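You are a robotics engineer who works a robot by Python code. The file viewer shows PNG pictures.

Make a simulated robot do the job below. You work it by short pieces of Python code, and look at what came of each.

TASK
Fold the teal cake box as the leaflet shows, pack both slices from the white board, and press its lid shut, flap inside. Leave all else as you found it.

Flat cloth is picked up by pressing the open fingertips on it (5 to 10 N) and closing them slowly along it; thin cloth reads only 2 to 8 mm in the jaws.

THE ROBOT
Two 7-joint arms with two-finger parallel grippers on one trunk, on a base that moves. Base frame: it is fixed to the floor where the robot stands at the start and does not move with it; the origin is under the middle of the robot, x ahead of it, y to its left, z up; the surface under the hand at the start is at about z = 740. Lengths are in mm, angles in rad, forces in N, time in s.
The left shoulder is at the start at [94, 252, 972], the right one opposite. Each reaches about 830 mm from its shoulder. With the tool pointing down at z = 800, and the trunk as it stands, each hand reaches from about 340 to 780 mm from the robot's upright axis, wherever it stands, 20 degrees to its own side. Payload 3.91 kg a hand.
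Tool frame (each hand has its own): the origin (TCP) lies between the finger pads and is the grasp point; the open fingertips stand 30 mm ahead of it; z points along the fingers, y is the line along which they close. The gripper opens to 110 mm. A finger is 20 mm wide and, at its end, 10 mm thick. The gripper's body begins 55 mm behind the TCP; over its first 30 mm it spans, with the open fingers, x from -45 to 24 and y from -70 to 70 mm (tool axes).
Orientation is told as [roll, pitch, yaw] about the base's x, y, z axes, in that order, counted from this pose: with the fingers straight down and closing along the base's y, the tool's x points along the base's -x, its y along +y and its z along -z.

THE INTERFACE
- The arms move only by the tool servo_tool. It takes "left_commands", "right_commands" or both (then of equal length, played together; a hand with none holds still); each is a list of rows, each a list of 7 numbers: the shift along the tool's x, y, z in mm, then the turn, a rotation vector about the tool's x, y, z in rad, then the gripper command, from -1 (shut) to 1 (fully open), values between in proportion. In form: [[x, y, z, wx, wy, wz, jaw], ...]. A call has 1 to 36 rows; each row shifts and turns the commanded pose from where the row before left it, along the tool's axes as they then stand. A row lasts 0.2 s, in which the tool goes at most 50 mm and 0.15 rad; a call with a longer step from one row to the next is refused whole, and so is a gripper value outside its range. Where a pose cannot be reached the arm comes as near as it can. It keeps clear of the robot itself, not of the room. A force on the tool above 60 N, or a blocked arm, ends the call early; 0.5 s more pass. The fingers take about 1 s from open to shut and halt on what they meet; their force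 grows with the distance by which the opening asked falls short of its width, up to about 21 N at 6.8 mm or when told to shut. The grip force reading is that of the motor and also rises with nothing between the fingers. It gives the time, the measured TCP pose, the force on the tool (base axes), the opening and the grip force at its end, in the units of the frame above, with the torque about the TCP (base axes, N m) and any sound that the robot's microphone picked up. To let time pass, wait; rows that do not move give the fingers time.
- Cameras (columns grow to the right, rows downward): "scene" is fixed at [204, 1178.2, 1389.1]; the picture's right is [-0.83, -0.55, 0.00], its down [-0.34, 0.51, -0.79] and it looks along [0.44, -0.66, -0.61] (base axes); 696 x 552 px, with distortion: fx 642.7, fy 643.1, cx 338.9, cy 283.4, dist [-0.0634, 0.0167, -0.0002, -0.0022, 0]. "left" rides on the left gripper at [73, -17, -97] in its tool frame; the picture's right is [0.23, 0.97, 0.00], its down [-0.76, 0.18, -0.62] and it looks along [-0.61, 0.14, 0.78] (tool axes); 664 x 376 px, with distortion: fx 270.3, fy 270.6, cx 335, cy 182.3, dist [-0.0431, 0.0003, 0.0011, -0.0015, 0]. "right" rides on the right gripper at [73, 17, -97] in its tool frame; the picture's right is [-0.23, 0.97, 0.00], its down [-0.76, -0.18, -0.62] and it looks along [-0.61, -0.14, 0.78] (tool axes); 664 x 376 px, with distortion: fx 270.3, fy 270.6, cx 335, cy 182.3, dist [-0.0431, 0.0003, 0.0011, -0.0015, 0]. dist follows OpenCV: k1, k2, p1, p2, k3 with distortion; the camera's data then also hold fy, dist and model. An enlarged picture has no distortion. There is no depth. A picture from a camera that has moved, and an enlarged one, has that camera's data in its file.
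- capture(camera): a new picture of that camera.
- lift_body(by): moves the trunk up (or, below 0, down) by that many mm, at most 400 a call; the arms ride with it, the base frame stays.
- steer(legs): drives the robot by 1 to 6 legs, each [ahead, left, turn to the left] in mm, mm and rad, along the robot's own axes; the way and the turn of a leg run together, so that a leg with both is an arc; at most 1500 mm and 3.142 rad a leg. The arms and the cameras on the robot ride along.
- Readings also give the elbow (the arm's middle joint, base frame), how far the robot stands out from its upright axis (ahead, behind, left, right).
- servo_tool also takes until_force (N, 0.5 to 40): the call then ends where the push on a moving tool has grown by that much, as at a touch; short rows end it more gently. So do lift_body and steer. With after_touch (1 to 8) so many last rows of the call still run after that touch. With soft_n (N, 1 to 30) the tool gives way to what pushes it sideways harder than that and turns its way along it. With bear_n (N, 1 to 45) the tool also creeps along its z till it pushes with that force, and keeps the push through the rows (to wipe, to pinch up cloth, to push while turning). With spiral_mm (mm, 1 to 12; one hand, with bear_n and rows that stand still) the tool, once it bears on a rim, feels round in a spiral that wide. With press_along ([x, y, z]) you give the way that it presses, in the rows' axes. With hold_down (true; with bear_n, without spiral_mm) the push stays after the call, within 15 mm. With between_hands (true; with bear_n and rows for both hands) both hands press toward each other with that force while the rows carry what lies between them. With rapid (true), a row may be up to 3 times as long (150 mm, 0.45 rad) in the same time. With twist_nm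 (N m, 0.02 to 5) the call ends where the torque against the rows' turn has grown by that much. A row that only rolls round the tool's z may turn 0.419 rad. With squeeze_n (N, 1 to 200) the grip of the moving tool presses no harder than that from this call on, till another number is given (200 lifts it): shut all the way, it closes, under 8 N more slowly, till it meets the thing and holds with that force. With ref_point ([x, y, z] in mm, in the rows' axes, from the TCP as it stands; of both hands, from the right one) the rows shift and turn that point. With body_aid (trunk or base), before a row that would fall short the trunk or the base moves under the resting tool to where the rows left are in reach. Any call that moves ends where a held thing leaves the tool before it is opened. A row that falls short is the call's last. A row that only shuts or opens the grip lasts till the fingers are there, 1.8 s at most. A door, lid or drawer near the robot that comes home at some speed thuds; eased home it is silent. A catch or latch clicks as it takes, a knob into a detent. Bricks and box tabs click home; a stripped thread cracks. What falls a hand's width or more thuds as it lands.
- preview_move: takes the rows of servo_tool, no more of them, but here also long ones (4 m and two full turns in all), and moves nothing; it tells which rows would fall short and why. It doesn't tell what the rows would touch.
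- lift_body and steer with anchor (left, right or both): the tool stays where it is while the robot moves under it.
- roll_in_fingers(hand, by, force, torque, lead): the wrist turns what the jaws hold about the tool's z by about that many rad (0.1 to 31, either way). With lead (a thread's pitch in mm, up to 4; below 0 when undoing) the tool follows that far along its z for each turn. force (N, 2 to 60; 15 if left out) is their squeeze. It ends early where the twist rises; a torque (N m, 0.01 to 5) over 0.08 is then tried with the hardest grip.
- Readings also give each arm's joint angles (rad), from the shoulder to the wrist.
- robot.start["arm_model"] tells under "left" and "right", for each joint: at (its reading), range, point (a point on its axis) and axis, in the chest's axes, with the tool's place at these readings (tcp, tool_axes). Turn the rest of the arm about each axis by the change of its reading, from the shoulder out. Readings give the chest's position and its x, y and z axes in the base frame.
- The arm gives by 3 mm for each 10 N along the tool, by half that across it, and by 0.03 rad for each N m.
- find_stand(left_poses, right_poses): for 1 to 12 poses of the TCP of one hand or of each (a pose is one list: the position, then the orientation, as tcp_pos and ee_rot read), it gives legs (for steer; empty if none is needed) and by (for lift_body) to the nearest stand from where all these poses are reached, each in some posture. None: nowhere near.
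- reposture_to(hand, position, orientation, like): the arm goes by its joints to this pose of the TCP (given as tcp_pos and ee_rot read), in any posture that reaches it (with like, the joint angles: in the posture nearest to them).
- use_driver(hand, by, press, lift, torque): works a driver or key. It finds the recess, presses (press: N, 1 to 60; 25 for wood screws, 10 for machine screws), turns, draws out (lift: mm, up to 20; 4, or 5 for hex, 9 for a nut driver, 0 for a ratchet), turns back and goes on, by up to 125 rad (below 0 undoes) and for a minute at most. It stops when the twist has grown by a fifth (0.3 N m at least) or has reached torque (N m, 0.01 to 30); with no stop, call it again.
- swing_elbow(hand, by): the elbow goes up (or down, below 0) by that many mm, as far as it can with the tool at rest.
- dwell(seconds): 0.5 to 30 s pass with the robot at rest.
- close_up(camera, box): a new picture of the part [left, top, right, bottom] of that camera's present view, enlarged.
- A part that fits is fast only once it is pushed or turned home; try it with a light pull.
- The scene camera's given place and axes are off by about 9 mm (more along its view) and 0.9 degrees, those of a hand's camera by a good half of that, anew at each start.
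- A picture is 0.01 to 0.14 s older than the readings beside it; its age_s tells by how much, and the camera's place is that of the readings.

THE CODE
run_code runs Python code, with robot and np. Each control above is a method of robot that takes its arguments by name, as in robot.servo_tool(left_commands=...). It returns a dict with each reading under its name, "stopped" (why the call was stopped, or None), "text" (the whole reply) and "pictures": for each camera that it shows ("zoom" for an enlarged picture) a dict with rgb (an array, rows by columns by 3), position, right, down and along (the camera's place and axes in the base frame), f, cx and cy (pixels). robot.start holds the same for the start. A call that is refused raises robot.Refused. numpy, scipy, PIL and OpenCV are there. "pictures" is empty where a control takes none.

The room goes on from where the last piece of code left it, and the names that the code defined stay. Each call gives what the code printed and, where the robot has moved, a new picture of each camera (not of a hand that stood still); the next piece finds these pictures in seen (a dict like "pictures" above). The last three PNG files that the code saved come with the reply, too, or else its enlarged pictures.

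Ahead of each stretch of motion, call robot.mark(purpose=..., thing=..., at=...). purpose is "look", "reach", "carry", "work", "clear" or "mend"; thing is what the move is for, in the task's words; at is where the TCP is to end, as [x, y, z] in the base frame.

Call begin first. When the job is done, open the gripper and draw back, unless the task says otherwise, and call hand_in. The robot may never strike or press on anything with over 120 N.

Request:
begin()

```text
The code runs in /workdir/runs/start0.
clock: 0.0
left_tcp_pos: [447.9, 339.3, 898.5]
left_ee_rot: [0.001, 0.0, 0.001]
left_force: [0.2, -0.7, -0.4]
left_wrist_torque: [0.03, 0.0, 0.02]
left_gripper_width: 109.8
left_finger_force: 0.1
left_joint angles: [2.002, 1.127, -0.925, 2.053, 1.7, -2.011, 0.925]
left_elbow: [257.8, 540.2, 953.1]
right_tcp_pos: [499.0, -25.7, 972.0]
right_ee_rot: [0.001, -0.002, 0.001]
right_force: [0.3, -1.3, 0.3]
right_wrist_torque: [0.0, 0.02, -0.03]
right_gripper_width: 110.2
right_finger_force: 0.0
right_joint angles: [2.353, 0.208, -1.159, 1.548, 1.702, -2.011, 1.396]
right_elbow: [419.7, -293.6, 1026.8]
trunk travel left (down, up): [-231.0, 283.0]
robot x, y, heading: [3.2, 2.6, 0.004]
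stands out: [544.0, 323.0, 619.0, 365.0]
chest position: [77.6, -0.6, 983.8]
chest axes: [[0.7961, 0.0, -0.6051], [0.0, 1.0, 0.0], [0.6051, 0.0, 0.7961]]
at 0 s; pictures: scene, right, left
```

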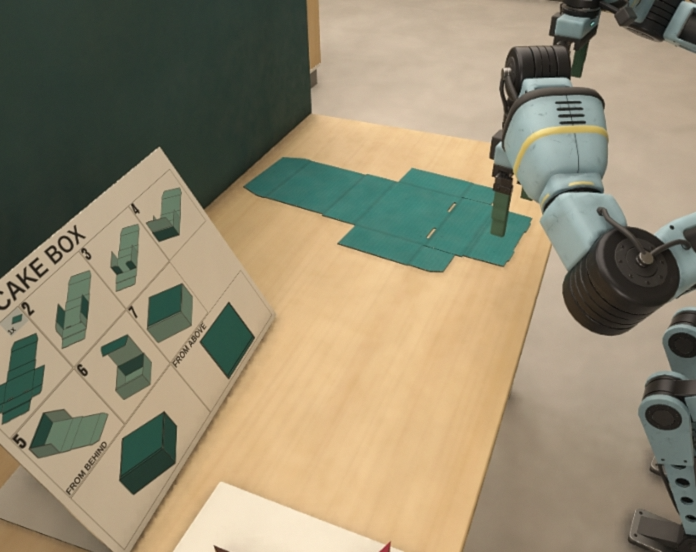

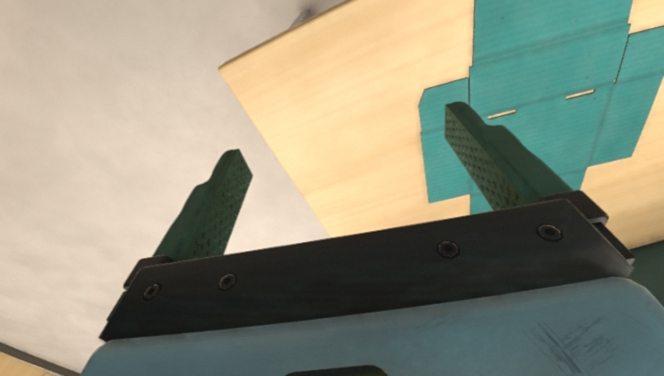

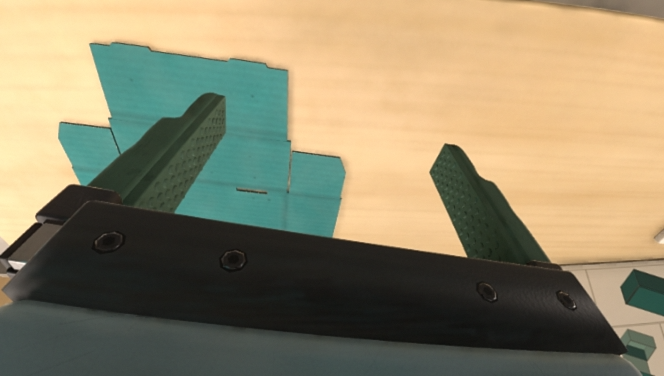

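```python
from PIL import Image
import cv2, json
def save(p,name): Image.fromarray(np.asarray(p['rgb'] if isinstance(p,dict) else p).astype(np.uint8)).save(name)
print(robot.start.keys())
for k,v in robot.start['pictures'].items(): print(k,{a:b for a,b in v.items() if a!='rgb'})
print(robot.start['arm_model'])
z1=robot.close_up(camera='scene',box=[0,140,290,370]); save(z1['pictures']['zoom'],'a.png')
z2=robot.close_up(camera='scene',box=[0,300,290,530]); save(z2['pictures']['zoom'],'b.png')
z3=robot.close_up(camera='scene',box=[230,90,550,330]); save(z3['pictures']['zoom'],'c.png')
print(z3['text'], {a:b for a,b in z3['pictures']['zoom'].items() if a!='rgb'})
```

```text
dict_keys(['stopped', 'text', 'clock', 'left_tcp_pos', 'left_ee_rot', 'left_force', 'left_wrist_torque', 'left_gripper_width', 'left_finger_force', 'left_joint angles', 'left_elbow', 'right_tcp_pos', 'right_ee_rot', 'right_force', 'right_wrist_torque', 'right_gripper_width', 'right_finger_force', 'right_joint angles', 'right_elbow', 'trunk travel left (down, up)', 'robot x, y, heading', 'stands out', 'chest position', 'chest axes', 'pictures', 'arm_model'])
scene {'position': array([ 204. , 1178.2, 1389.1]), 'right': array([-0.8344, -0.5512,  0.    ]), 'down': array([-0.337 ,  0.5101, -0.7913]), 'along': array([ 0.4362, -0.6603, -0.6114]), 'f': 642.7, 'cx': 338.9, 'cy': 283.4, 'fy': 643.1, 'dist': array([-0.0634,  0.0167, -0.0002, -0.0022,  0.    ]), 'model': 'radial', 'age_s': 0.064}
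right {'position': array([ 425.3,  -10.1, 1070. ]), 'right': array([2.283e-01, 9.736e-01, 1.000e-04]), 'down': array([ 0.7607, -0.1784,  0.6241]), 'along': array([ 0.6077, -0.1424, -0.7813]), 'f': 270.3, 'cx': 335.0, 'cy': 182.3, 'fy': 270.6, 'dist': array([-0.0431,  0.0003,  0.0011, -0.0015,  0.    ]), 'model': 'radial', 'age_s': 0.028}
left {'position': array([375.6, 323.2, 995.3]), 'right': array([-0.2274,  0.9738, -0.0012]), 'down': array([0.7616, 0.1787, 0.6229]), 'along': array([ 0.6067,  0.1407, -0.7823]), 'f': 270.3, 'cx': 335.0, 'cy': 182.3, 'fy': 270.6, 'dist': array([-0.0431,  0.0003,  0.0011, -0.0015,  0.    ]), 'model': 'radial', 'age_s': 0.027}
{'left': {'at': [2.00154, 1.12678, -0.92468, 2.05268, 1.70047, -2.0101, 0.92433], 'range': [[-1.15192, 2.96706], [-0.40143, 2.56563], [-2.56563, 2.56563], [0.03491, 2.51327], [-2.86234, 2.86234], [-2.00713, 2.00713], [-3.00197, 3.00197]], 'point': [[20.0, 182.0, 0.0], [20.0, 252.0, 0.0], [59.0, 342.2, 17.9], [162.0, 542.2, 85.1], [195.4, 490.5, 167.4], [232.3, 339.5, 307.1], [265.6, 339.5, 263.3]], 'axis': [[0.0, -1.0, 0.0], [-0.4176, 0.0, 0.9086], [-0.3903, -0.903, -0.1794], [0.8275, -0.2587, -0.4984], [-0.1768, 0.7224, -0.6685], [-0.6355, -0.6024, -0.483], [-0.6051, -0.0001, 0.7962]], 'slides': [False, False, False, False, False, False, False], 'tcp': [347.3, 339.6, 155.8], 'tool_axes': [[-0.7962, -0.0001, -0.6051], [-0.0001, 1.0, 0.0], [0.6051, 0.0001, -0.7962]]}, 'right': {'at': [2.3527, 0.20735, -1.1582, 1.54776, 1.70082, -2.0101, 1.39609], 'range': [[-1.15192, 2.96706], [-0.40143, 2.56563], [-2.56563, 2.56563], [0.03491, 2.51327], [-2.86234, 2.86234], [-2.00713, 2.00713], [-3.00197, 3.00197]], 'point': [[20.0, -182.0, 0.0], [20.0, -252.0, 0.0], [89.3, -272.6, 68.8], [246.6, -293.6, 242.0], [254.5, -212.8, 305.0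], [226.8, -26.6, 395.5], [260.2, -26.6, 351.7]], 'axis': [[0.0, -1.0, 0.0], [0.7046, 0.0, -0.7096], [0.6944, -0.2059, 0.6895], [-0.704, -0.3924, 0.5919], [-0.1326, 0.8915, 0.4332], [0.7831, -0.1737, 0.5971], [0.6063, -0.0004, -0.7952]], 'slides': [False, False, False, False, False, False, False], 'tcp': [342.0, -26.6, 244.4], 'tool_axes': [[-0.7952, 0.0, -0.6063], [0.0002, 1.0, -0.0003], [0.6063, -0.0004, -0.7952]]}}
2.15 times; it has an f, cx and cy of its own {'position': array([ 204. , 1178.2, 1389.1]), 'right': array([-0.8344, -0.5512,  0.    ]), 'down': array([-0.337 ,  0.5101, -0.7913]), 'along': array([ 0.4362, -0.6603, -0.6114]), 'f': 1381.8, 'cx': 235.2, 'cy': 434.6, 'age_s': 0.064}
at 0 s; pictures: a.png, b.png, c.png
```

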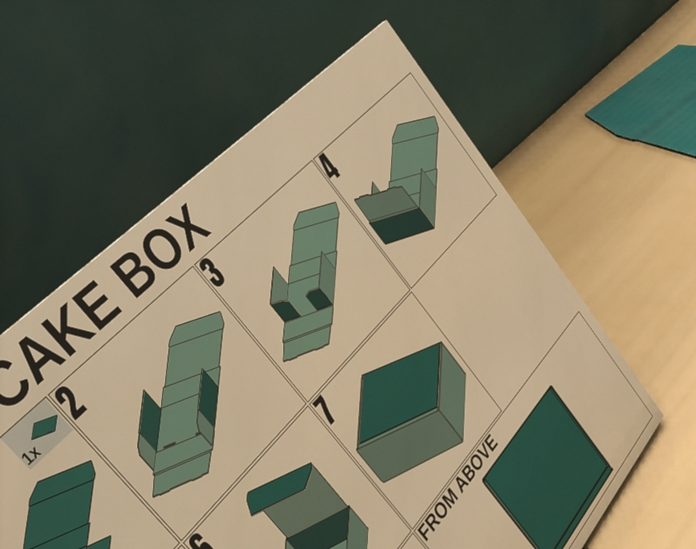

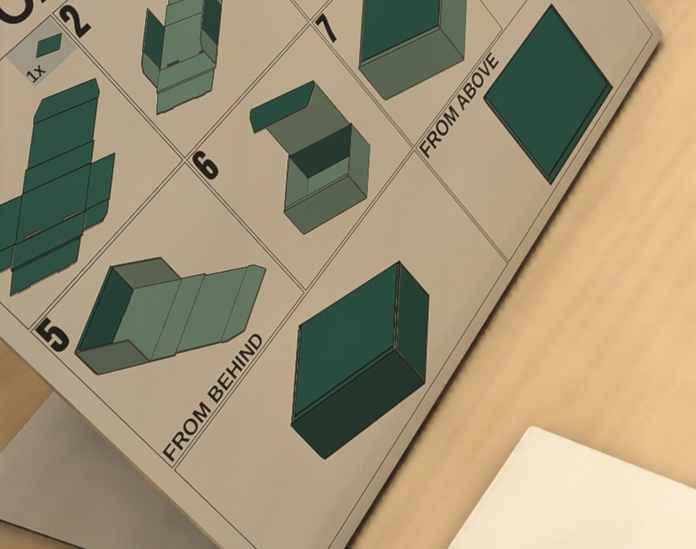

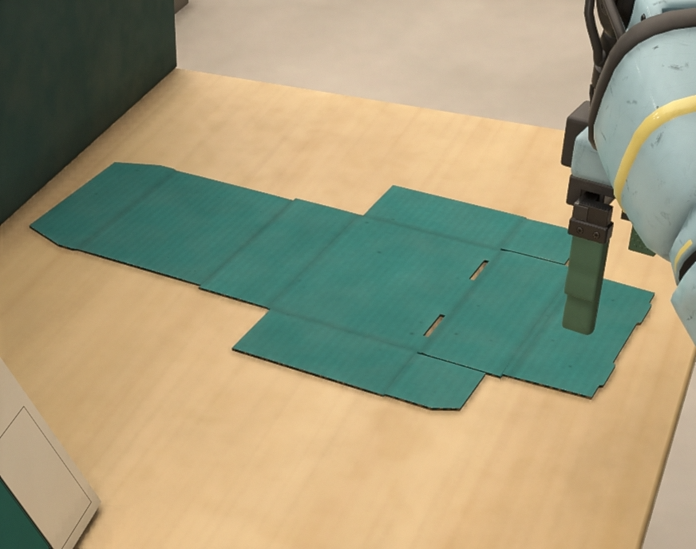

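```python
def proj(cam,P):
    P=np.atleast_2d(np.asarray(P,float))-cam['position']
    z=P@cam['along']; x=P@cam['right']/z; y=P@cam['down']/z
    if 'dist' in cam and cam['dist'] is not None:
        k1,k2,p1,p2,k3=cam['dist']; r2=x*x+y*y; s=1+k1*r2+k2*r2*r2+k3*r2**3
        x,y=x*s+2*p1*x*y+p2*(r2+2*x*x), y*s+p1*(r2+2*y*y)+2*p2*x*y
    return np.stack([cam['f']*x+cam['cx'],cam.get('fy',cam['f'])*y+cam['cy']],1)
def ray(cam,uv):
    K=np.array([[cam['f'],0,cam['cx']],[0,cam.get('fy',cam['f']),cam['cy']],[0,0,1.]])
    d=cam.get('dist'); d=np.zeros(5) if d is None else np.asarray(d,float)
    x,y=cv2.undistortPoints(np.array([[uv]],float),K,d)[0,0]
    v=x*cam['right']+y*cam['down']+cam['along']; return v/np.linalg.norm(v)
def onz(cam,uv,z=740):
    v=ray(cam,uv); return cam['position']+v*(z-cam['position'][2])/v[2]
def tri(*obs):
    A=np.zeros((3,3));b=np.zeros(3)
    for c,uv in obs:
        v=ray(c,uv);M=np.eye(3)-np.outer(v,v);A+=M;b+=M@c['position']
    P=np.linalg.solve(A,b)
    return P,[np.linalg.norm(np.cross(P-c['position'],ray(c,uv))) for c,uv in obs]
def topview(cam,x0,x1,y0,y1,z=740,s=1.5,grid=50):
    # up = +x, left = +y
    W=int((y1-y0)*s);H=int((x1-x0)*s)
    u,v=np.meshgrid(np.arange(W),np.arange(H))
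    P=np.stack([x1-v/s,y1-u/s,np.full(u.shape,float(z))],-1).reshape(-1,3)
    uv=proj(cam,P).reshape(H,W,2).astype(np.float32)
    im=cv2.remap(np.ascontiguousarray(cam['rgb']),uv[...,0],uv[...,1],cv2.INTER_CUBIC)
    if grid:
        for x in range(int(np.ceil(x0/grid))*grid,int(x1),grid):
            r=int((x1-x)*s); cv2.line(im,(0,r),(8,r),(255,0,0),1); cv2.putText(im,str(x),(10,r+4),0,0.4,(255,0,0),1)
            for y in range(int(np.ceil(y0/grid))*grid,int(y1),grid):
                cv2.circle(im,(int((y1-y)*s),r),1,(255,0,0),-1)
        for y in range(int(np.ceil(y0/grid))*grid,int(y1),grid):
            c=int((y1-y)*s); cv2.line(im,(c,0),(c,8),(255,0,0),1); cv2.putText(im,str(y),(c-10,20),0,0.4,(255,0,0),1)
    return im
def zoom(cam,box): return robot.close_up(camera=cam,box=[int(b) for b in box])['pictures']['zoom']
S0=robot.start['pictures']
save(zoom('scene',[40,210,170,350]),'a.png')
save(zoom('scene',[95,180,205,295]),'b.png')
save(zoom('scene',[15,325,165,465]),'c.png')
```

```text
at 0 s; pictures: a.png, b.png, c.png
```

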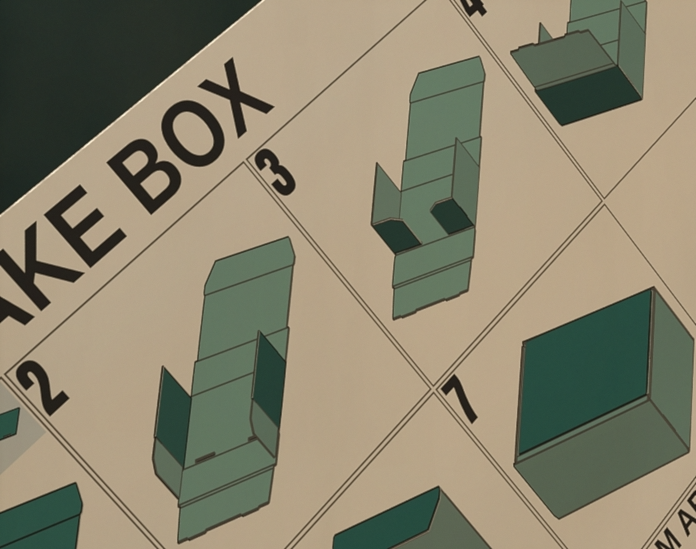

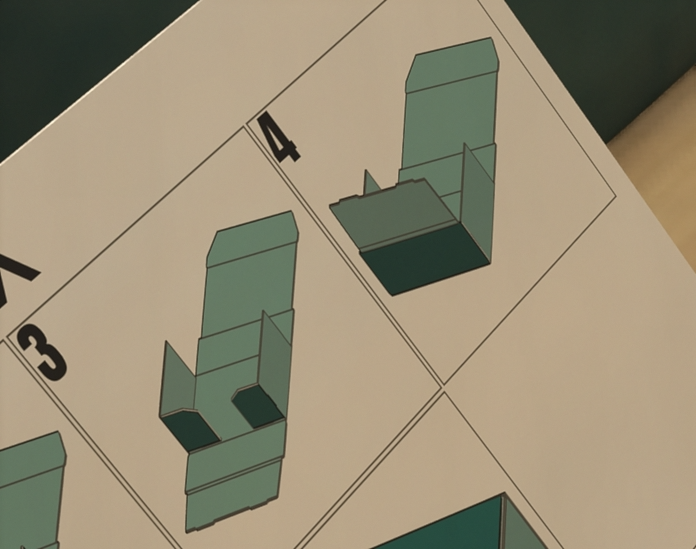

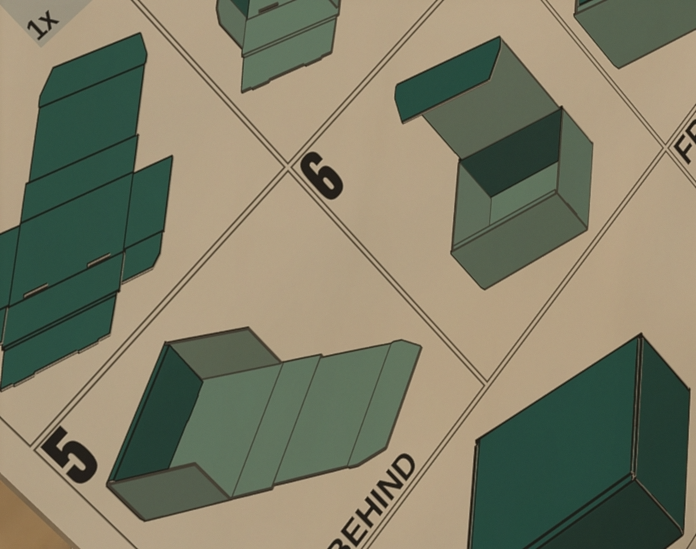

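```python
Z0=z3['pictures']['zoom']
save(topview(Z0,330,1030,-50,450,z=742,s=1.5),'a.png')
save(topview(S0['right'],330,1030,-150,450,z=742,s=1.5),'b.png')
save(topview(S0['left'],330,1030,-50,550,z=742,s=1.5),'c.png')
```

```text
at 0 s; pictures: a.png, b.png, c.png
```

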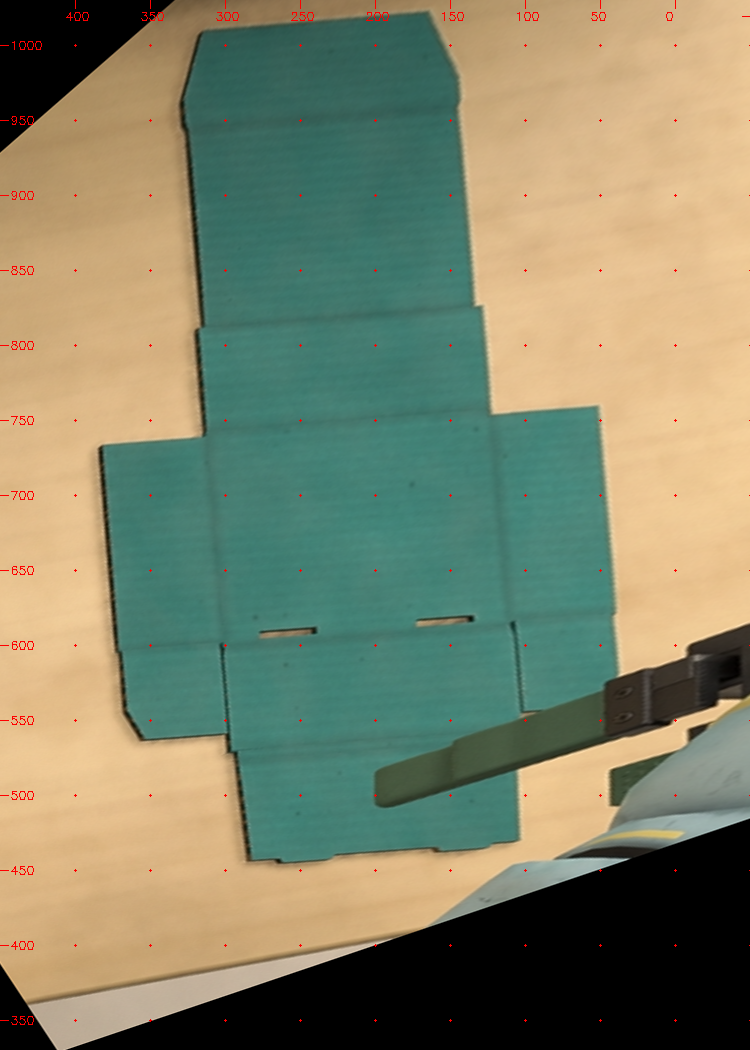

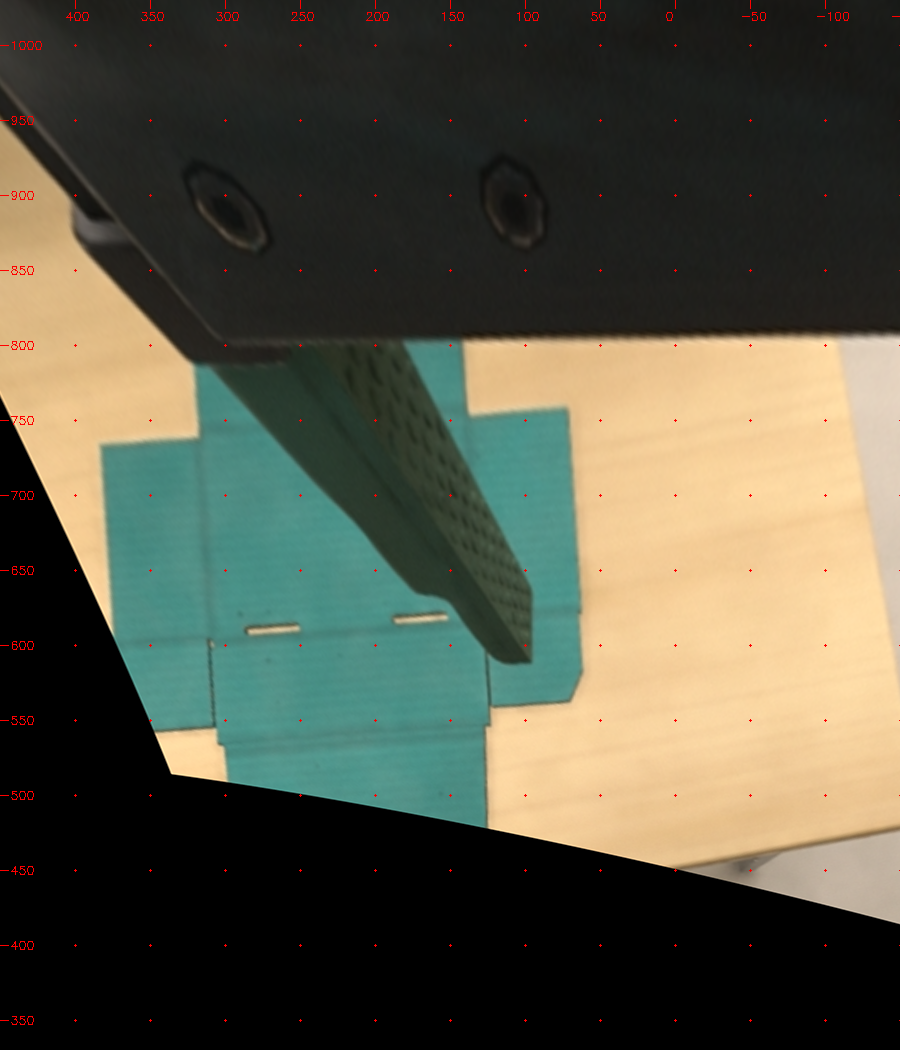

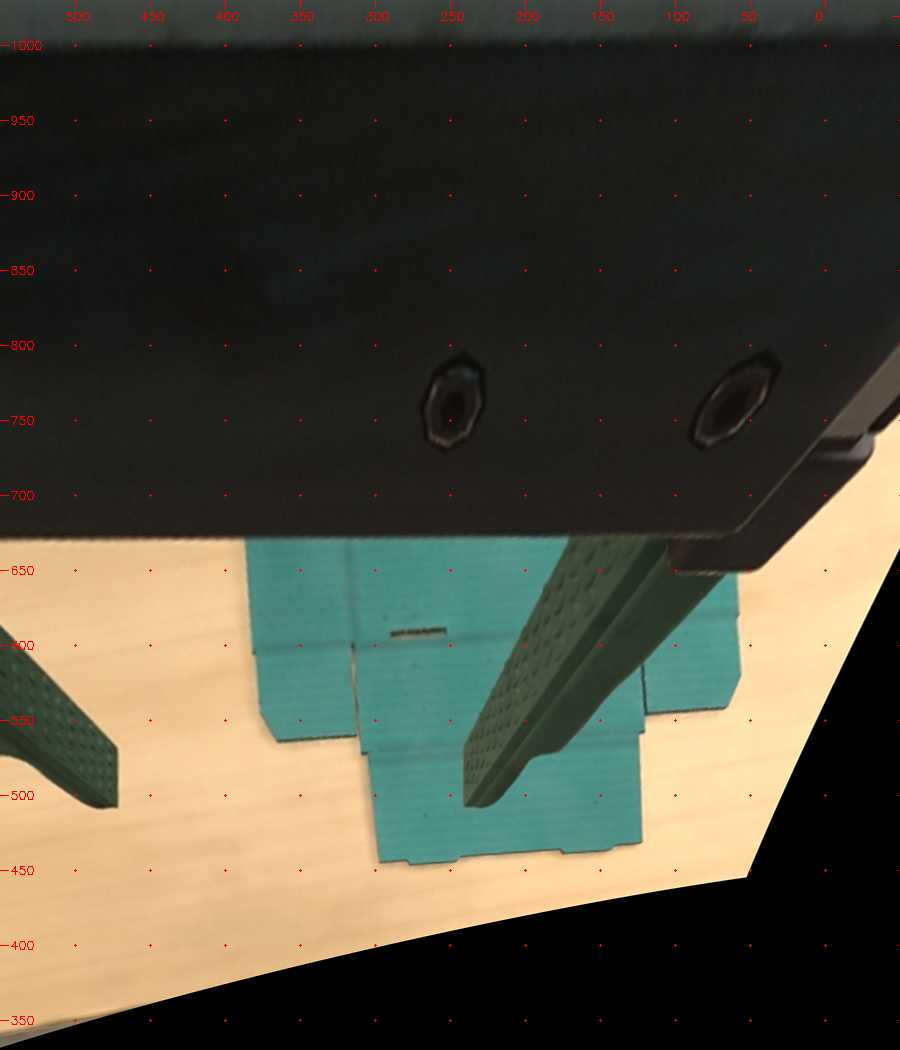

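```python
za=zoom('scene',[325,190,465,295]);save(za,'a.png')
zb=zoom('scene',[420,180,550,285]);save(zb,'b.png')
zc=zoom('scene',[235,135,365,240]);save(zc,'c.png')
```

```text
at 0 s; pictures: a.png, b.png, c.png
```

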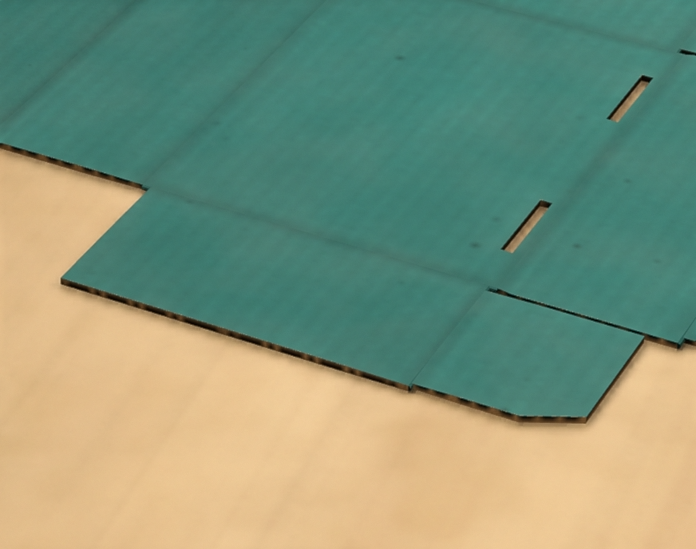

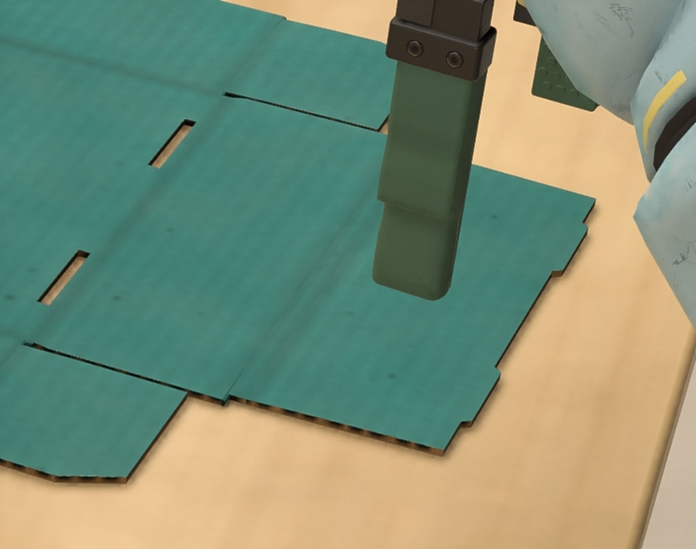

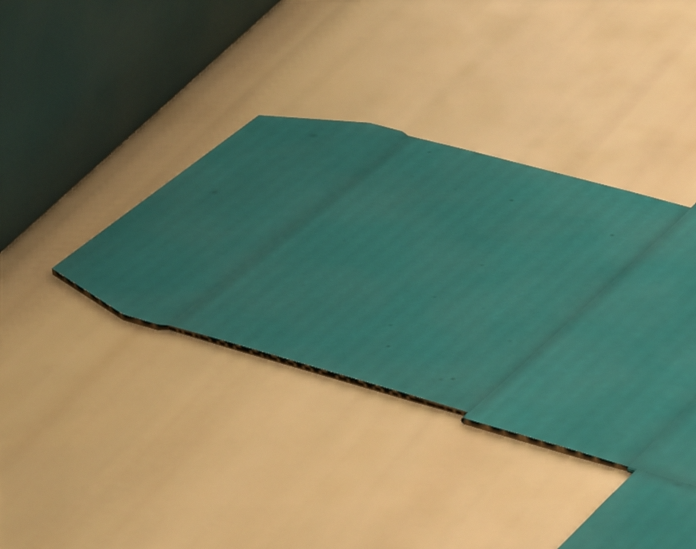

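```python
zl=zoom('left',[190,100,370,240]);save(zl,'a.png')
zl2=zoom('left',[40,25,310,185]);save(zl2,'b.png')
zr=zoom('right',[400,0,664,220]);save(zr,'c.png')
```

```text
at 0 s; pictures: a.png, b.png, c.png
```

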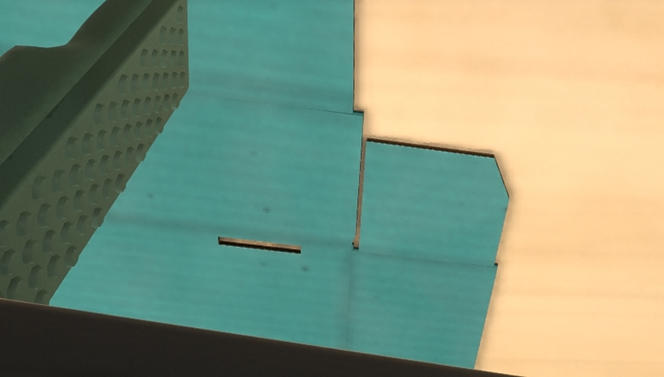

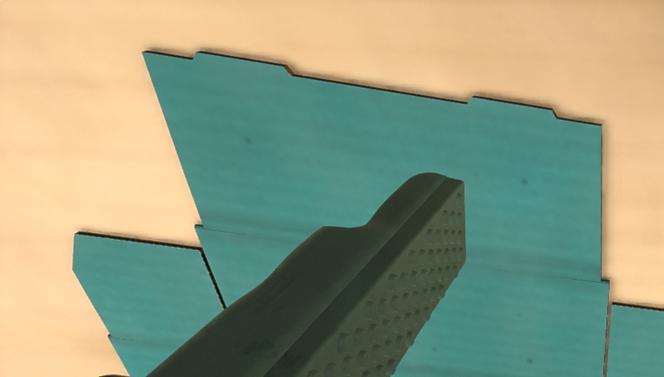

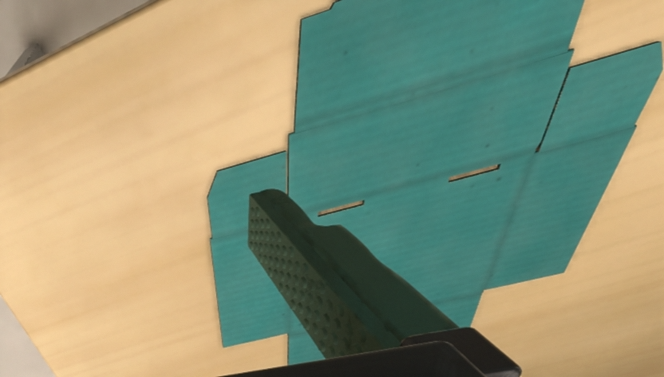

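```python
from scipy.spatial.transform import Rotation as Rot
from scipy.optimize import least_squares
np.set_printoptions(precision=2,suppress=True,linewidth=160)
obs={'A':[('s',zb,(443,449)),('l',zl2,(602,125))],
'B':[('s',zb,(595,198)),('l',zl2,(143,52)),('r',zr,(301,19))],
'C':[('s',za,(586,417)),('l',zl,(494,157)),('r',zr,(659,43))],
'D':[('s',za,(521,416)),('l',zl,(509,197))],
'E':[('s',za,(410,386)),('l',zl,(497,265)),('r',zr,(636,126))],
'F':[('s',za,(62,278)),('r',zr,(564,272))],
'G':[('s',za,(147,187)),('r',zr,(484,290))],
'H':[('s',za,(643,338)),('l',zl,(367,141)),('r',zr,(570,68))],
'J':[('l',zl2,(76,235)),('r',zr,(217,171))],
'K':[('l',zl2,(73,268)),('r',zr,(208,198))],
'L':[('l',zl2,(109,335)),('r',zr,(210,238)),('s',zb,(286,16))],
'M':[('r',zr,(223,347)),('s',Z0,(393,186))],
'N':[('r',zr,(288,335)),('s',Z0,(364,215))],
'O':[('s',zb,(224,400)),('l',zl,(363,112)),('l',zl2,(609,282)),('r',zr,(574,50))],
'P':[('l',zl2,(195,226)),('r',zr,(289,134))],
'Q':[('l',zl2,(200,250)),('r',zr,(286,152)),('s',zb,(379,128))]}
def corr(cam,d):
    c=dict(cam); B=np.stack([cam['right'],cam['down'],cam['along']],1)
    c['position']=cam['position']+B@d[:3]; B2=B@Rot.from_rotvec(d[3:6]).as_matrix()
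    c['right'],c['down'],c['along']=B2.T; return c
names=list(obs)
P0=np.array([tri(*[(c,uv) for _,c,uv in obs[n]])[0] for n in names])
def res(x):
    D={'s':x[:6],'l':x[6:12],'r':x[12:18]};P=x[18:].reshape(-1,3);r=[]
    for n,p in zip(names,P):
        for k,c,uv in obs[n]: r+=list((proj(corr(c,D[k]),p)[0]-uv)/1.0)
    for k,s in (('s',1),('l',.55),('r',.55)): r+=list(D[k][:3]/(5.5*s))+list(D[k][3:]/(0.009*s))
    return np.array(r)
o=least_squares(res,np.r_[np.zeros(18),P0.ravel()],x_scale='jac')
print(o.cost); print(o.x[:18].reshape(3,6)*[1,1,1,57.3,57.3,57.3])
for n,p,q in zip(names,o.x[18:].reshape(-1,3),P0): print(n,p,q)
CAL={'scene':o.x[:6],'left':o.x[6:12],'right':o.x[12:18]}
save(zoom('scene',[160,380,440,552]),'a.png')
for uv in [(221,482),(400,550),(175,550),(216,546),(389,543),(311,114),(213,205),(275,320),(145,550),(465,550),(545,262)]: print(uv,onz(corr(S0['scene'],CAL['scene']),uv,742))
```

```text
11.400873061304477
[[-1.16  0.95  1.17 -0.23 -0.29  0.14]
 [-0.66  1.43  4.09  0.06 -0.06 -0.08]
 [-1.21 -1.33 -4.58  0.1   0.26 -0.03]]
A [458.26 297.91 743.42] [451.9  298.99 754.08]
B [470.49 126.77 745.52] [468.99 123.18 749.65]
C [539.12 365.51 741.28] [538.09 360.91 743.86]
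D [557.53 377.17 741.53] [550.67 376.09 749.98]
E [597.56 381.92 741.01] [596.24 377.01 743.5 ]
F [733.9  392.74 740.94] [732.66 382.89 743.11]
G [740.13 325.91 741.51] [737.81 316.71 744.54]
H [542.69 313.4  741.95] [541.48 308.73 744.64]
J [559.03  71.95 746.41] [559.75  69.1  745.94]
K [578.52  63.66 746.74] [579.52  61.02 746.66]
L [618.46  64.47 745.81] [614.66  61.9  751.31]
M [755.87  74.54 743.71] [750.04  69.97 751.36]
N [751.6  141.26 744.44] [746.96 134.98 750.88]
O [530.3  309.99 742.21] [528.78 307.06 744.57]
P [542.57 125.2  745.65] [544.09 122.25 744.19]
Q [554.93 123.9  745.77] [552.86 120.12 750.26]
(221, 482) [572.02 882.84 742.  ]
(400, 550) [353.56 841.89 742.  ]
(175, 550) [555.43 975.79 742.  ]
(216, 546) [521.83 947.5  742.  ]
(389, 543) [367.62 841.26 742.  ]
(311, 114) [1103.49  -42.92  742.  ]
(213, 205) [1008.93  417.33  742.  ]
(275, 320) [697.83 618.89 742.  ]
(145, 550) [582.35 994.04 742.  ]
(465, 550) [294.74 803.89 742.  ]
(545, 262) [403.31 246.1  742.  ]
at 0 s; pictures: a.png
```

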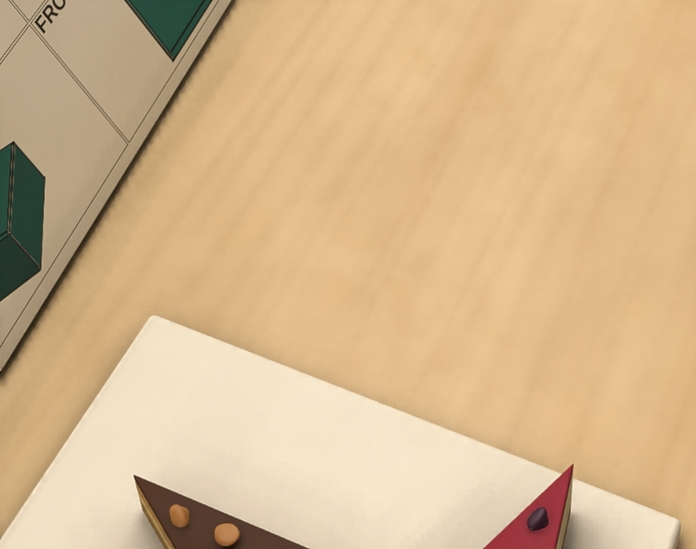

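```python
R0=np.diag([-1.,1,-1])
def Rof(rpy): return Rot.from_euler('xyz',rpy).as_matrix()@R0
def rpyof(R): return Rot.from_matrix(R@R0.T).as_euler('xyz')
st=robot.start
def draw(cam,pts,col=(255,0,0),im=None):
    im=np.ascontiguousarray(cam['rgb']).copy() if im is None else im
    for u in proj(cam,pts): cv2.circle(im,(int(round(u[0])),int(round(u[1]))),2,col,-1)
    return im
tips=np.array([[x,y,z] for x in(-10,10) for y in(-55,55) for z in (30,0,-30,-55)],float)
ims=[];FZ={}
for h,boxes in (('left',[[140,70,280,160],[400,125,540,215]]),('right',[[170,130,310,220],[410,80,550,170]])):
    row=[]
    for i,b in enumerate(boxes):
        z=zoom(h,b);FZ[h,i]=z; R=Rof(st[h+'_ee_rot']);p=np.array(st[h+'_tcp_pos'])
        row.append(draw(z,tips@R.T+p))
    ims.append(np.hstack(row))
save(np.vstack(ims),'a.png')
zf=zoom('scene',[445,150,565,245]);R=Rof(st['left_ee_rot']);p=np.array(st['left_tcp_pos'])
t2=np.array([[x,y,z] for x in(-10,10) for y in(-55,55,65) for z in (30,0,-55)],float)
zf2=zoom('scene',[520,0,640,95]);R2=Rof(st['right_ee_rot']);p2=np.array(st['right_tcp_pos'])
save(np.hstack([draw(zf,t2@R.T+p),draw(zf2,t2@R2.T+p2)]),'b.png')
```

```text
at 0 s; pictures: a.png, b.png
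```

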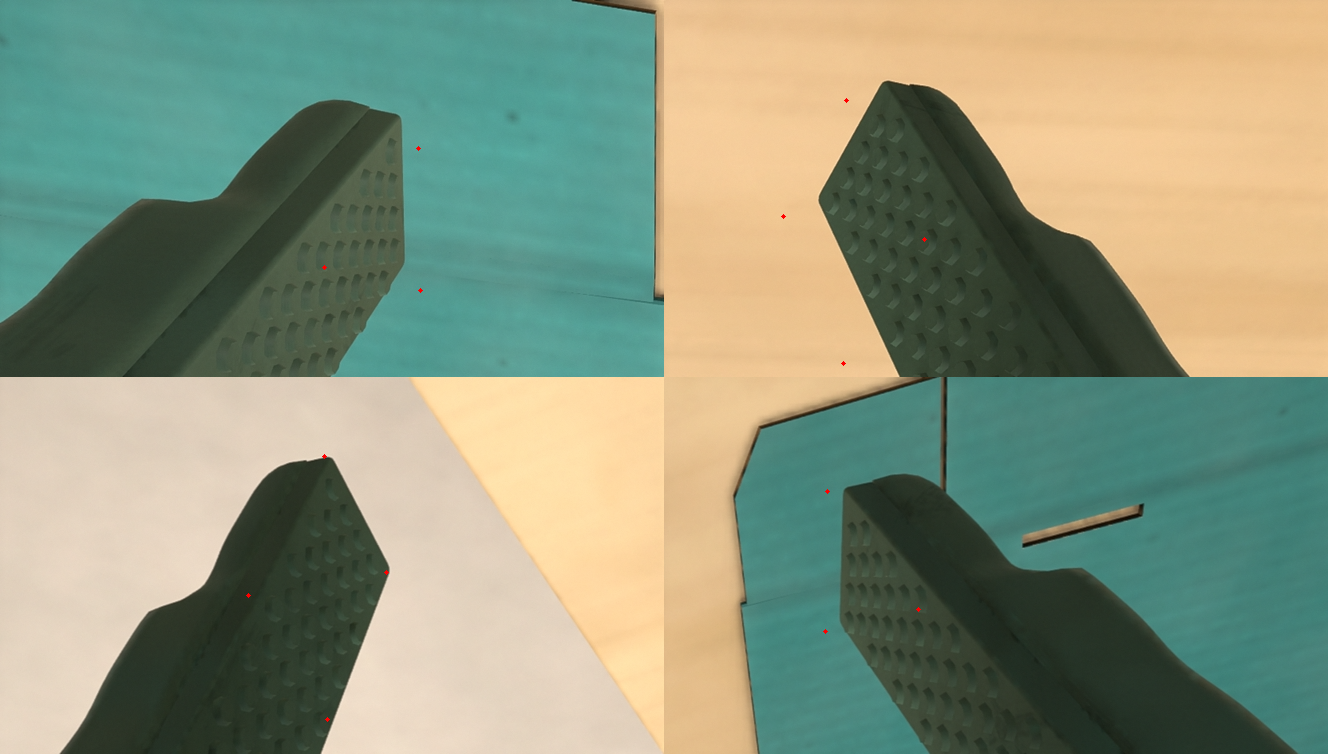

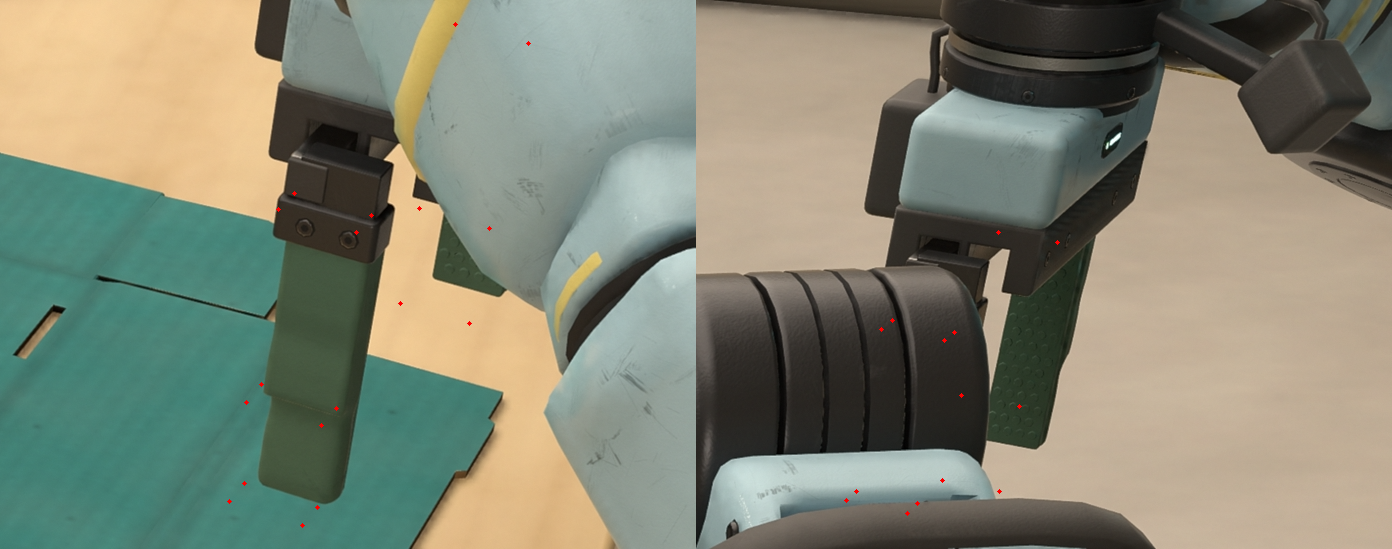

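```python
def tpose(s,h): return np.array(s[h+'_tcp_pos'],float),Rof(s[h+'_ee_rot'])
fobs=[('l',FZ['left',0],'left',(10,-1),(401,115)),('l',FZ['left',0],'left',(-10,-1),(405,264)),('l',FZ['left',1],'left',(10,1),(222,80)),('l',FZ['left',1],'left',(-10,1),(154,200)),
('r',FZ['right',0],'right',(10,-1),(332,80)),('r',FZ['right',0],'right',(-10,-1),(390,193)),('r',FZ['right',1],'right',(10,1),(180,112)),('r',FZ['right',1],'right',(-10,1),(176,245)),
('s',zf,'left',(-10,-1),(432,278)),('s',zf,'left',(10,-1),(503,297)),('s',zf2,'right',(10,-1),(348,449))]
def res(x,flat):
    D={'s':x[:6],'l':x[6:12],'r':x[12:18]};e=x[18:21];P=x[21:].reshape(-1,3);r=[]
    for n,p in zip(names,P):
        for k,c,uv in obs[n]: r+=list((proj(corr(c,D[k]),p)[0]-uv)/1.0)
    for k,c,h,(fx,sy),uv in fobs:
        p,R=tpose(st,h); r+=list((proj(corr(c,D[k]),p+R@[fx+np.sign(fx)*e[0],sy*(55+e[1]),30+e[2]])[0]-uv)/(1.5 if k!='s' else 2.5))
    for k,s in (('s',1),('l',.55),('r',.55)): r+=list(D[k][:3]/(5.5*s))+list(D[k][3:]/(0.009*s))
    r+=list(e/0.7)
    if flat: r+=list((P[:,2]-P[:,2].mean())/flat)
    return np.array(r)
for flat in (0,1.5):
    o=least_squares(res,np.r_[np.zeros(21),P0.ravel()],x_scale='jac',args=(flat,))
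    print(o.cost,o.x[18:21]); print(o.x[:18].reshape(3,6)*[1,1,1,57.3,57.3,57.3])
    for n,p in zip(names,o.x[21:].reshape(-1,3)): print(n,p)
CAL={'scene':o.x[:6],'left':o.x[6:12],'right':o.x[12:18]}
PT=dict(zip(names,o.x[21:].reshape(-1,3)))
```

```text
28.458175760472695 [-0.34  0.54 -0.15]
[[ 6.08 -7.64  3.57 -0.68 -0.77  0.27]
 [-2.45  1.61  7.68 -0.09  0.24  0.08]
 [-3.04  1.91  0.21  0.55  0.53  0.07]]
A [460.92 298.48 741.85]
B [473.86 127.22 741.75]
C [541.43 365.86 740.15]
D [559.72 377.49 740.47]
E [599.83 382.21 739.84]
F [736.37 392.85 739.34]
G [742.91 326.15 739.26]
H [545.23 313.9  740.27]
J [562.76  71.91 741.8 ]
K [582.36  63.55 742.05]
L [622.65  64.25 740.83]
M [760.2   74.62 738.64]
N [755.46 141.51 740.19]
O [532.85 310.53 740.53]
P [546.03 125.48 741.64]
Q [558.55 124.14 741.69]
30.63334431978258 [-0.32  0.59 -0.17]
[[ 8.   -7.27  4.16 -0.62 -0.87  0.39]
 [-2.57  1.28  7.51 -0.24  0.28  0.08]
 [-3.29  1.68  0.04  0.45  0.62  0.09]]
A [461.19 298.55 742.01]
B [474.16 127.43 741.81]
C [541.54 365.99 740.78]
D [559.84 377.59 741.12]
E [599.88 382.33 740.65]
F [736.28 392.98 740.58]
G [742.83 326.33 740.46]
H [545.37 314.07 740.84]
J [563.13  72.06 741.85]
K [582.78  63.66 742.06]
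L [622.83  64.57 741.3 ]
M [759.98  75.05 740.13]
N [755.49 141.75 741.19]
O [532.99 310.69 741.05]
P [546.34 125.68 741.76]
Q [558.8  124.35 741.97]
at 0 s; pictures: none, as the robot has not moved
```

```python
def C(cam,name): return corr(cam,CAL[name])
ang=np.mean([np.arctan2(*(PT[b]-PT[a])[[1,0]]) for a,b in (('E','F'),('L','M'))]+[np.arctan2(*(PT[b]-PT[a])[[1,0]])-np.pi/2 for a,b in (('M','F'),('L','E'),('B','A'),('J','C'))])
ctr=(PT['E']+PT['F']+PT['L']+PT['M'])/4
print(np.degrees(ang),ctr)
def Rz(a): return Rot.from_euler('z',a).as_matrix()
def planeview(cam,O,eu,ev,u0,u1,v0,v1,s=3,grid=10,lab=20):
    W=int((v1-v0)*s);H=int((u1-u0)*s)
    a,b=np.meshgrid(np.arange(W),np.arange(H))
    P=O+np.outer(u1-b.ravel()/s,eu)+np.outer(v1-a.ravel()/s,ev)
    uv=proj(cam,P).reshape(H,W,2).astype(np.float32)
    im=cv2.remap(np.ascontiguousarray(cam['rgb']),uv[...,0],uv[...,1],cv2.INTER_CUBIC)
    for x in range(int(np.ceil(u0/grid))*grid,int(u1),grid):
        r=int(round((u1-x)*s))
        if x%lab==0: cv2.putText(im,str(x),(2,r+4),0,0.4,(255,0,0),1)
        for y in range(int(np.ceil(v0/grid))*grid,int(v1),grid): cv2.circle(im,(int(round((v1-y)*s)),r),1 if (x%lab==0 and y%lab==0) else 0,(255,0,0),-1)
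    for y in range(int(np.ceil(v0/lab))*lab,int(v1),lab): cv2.putText(im,str(y),(int((v1-y)*s)-10,14),0,0.4,(255,0,0),1)
    return im
RB=Rz(ang)
zm=zoom('scene',[325,140,535,300]);zk=zoom('scene',[235,120,415,260])
save(planeview(C(zm,'scene'),ctr,RB[:,0],RB[:,1],-230,90,-170,170),'a.png')
save(planeview(C(zk,'scene'),ctr,RB[:,0],RB[:,1],50,350,-130,130),'b.png')
for n in names: print(n,RB.T@(PT[n]-ctr))
cs=C(S0['scene'],'scene')
for uv in [(221,482),(400,550),(311,114),(213,205),(275,320),(145,550),(465,550),(545,262)]: print(uv,onz(cs,uv,739))
print(onz(C(S0['right'],'right'),(220,69),739),onz(C(S0['right'],'right'),(350,1),739),onz(C(S0['left'],'left'),(520,1),739),onz(C(S0['left'],'left'),(660,18),739))
print('base',onz(cs,(629,548),30),onz(cs,(650,470),30))
save(zoom('scene',[480,280,696,552]),'c.png')
```

```text
4.294344726770429 [679.74 228.73 740.66]
A [-212.71   85.98    1.34]
B [-212.59  -85.63    1.15]
C [-127.53  147.22    0.12]
D [-108.42  157.42    0.46]
E [-68.14 159.15  -0.02]
F [ 68.68 159.55  -0.09]
G [70.22 92.6  -0.2 ]
H [-127.61   95.16    0.18]
J [-128.01 -147.51    1.19]
K [-109.05 -157.35    1.4 ]
L [ -69.04 -159.44    0.64]
M [  68.5  -159.26   -0.54]
N [ 69.02 -92.42   0.52]
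O [-140.2    92.71    0.39]
P [-140.74  -92.78    1.1 ]
Q [-128.42  -95.03    1.31]
(221, 482) [576.23 878.03 739.  ]
(400, 550) [355.63 836.24 739.  ]
(311, 114) [1106.67  -38.75  739.  ]
(213, 205) [1015.68  414.33  739.  ]
(275, 320) [702.83 614.33 739.  ]
(145, 550) [586.81 989.97 739.  ]
(465, 550) [296.5  798.03 739.  ]
(545, 262) [406.96 245.47 739.  ]
[ 483.31 -163.06  739.  ] [451.24   0.03 739.  ] [362.94 470.98 739.  ] [336.91 600.98 739.  ]
base [ 85.92 192.72  30.  ] [ 97.56 -49.66  30.  ]
at 0 s; pictures: a.png, b.png, c.png
```

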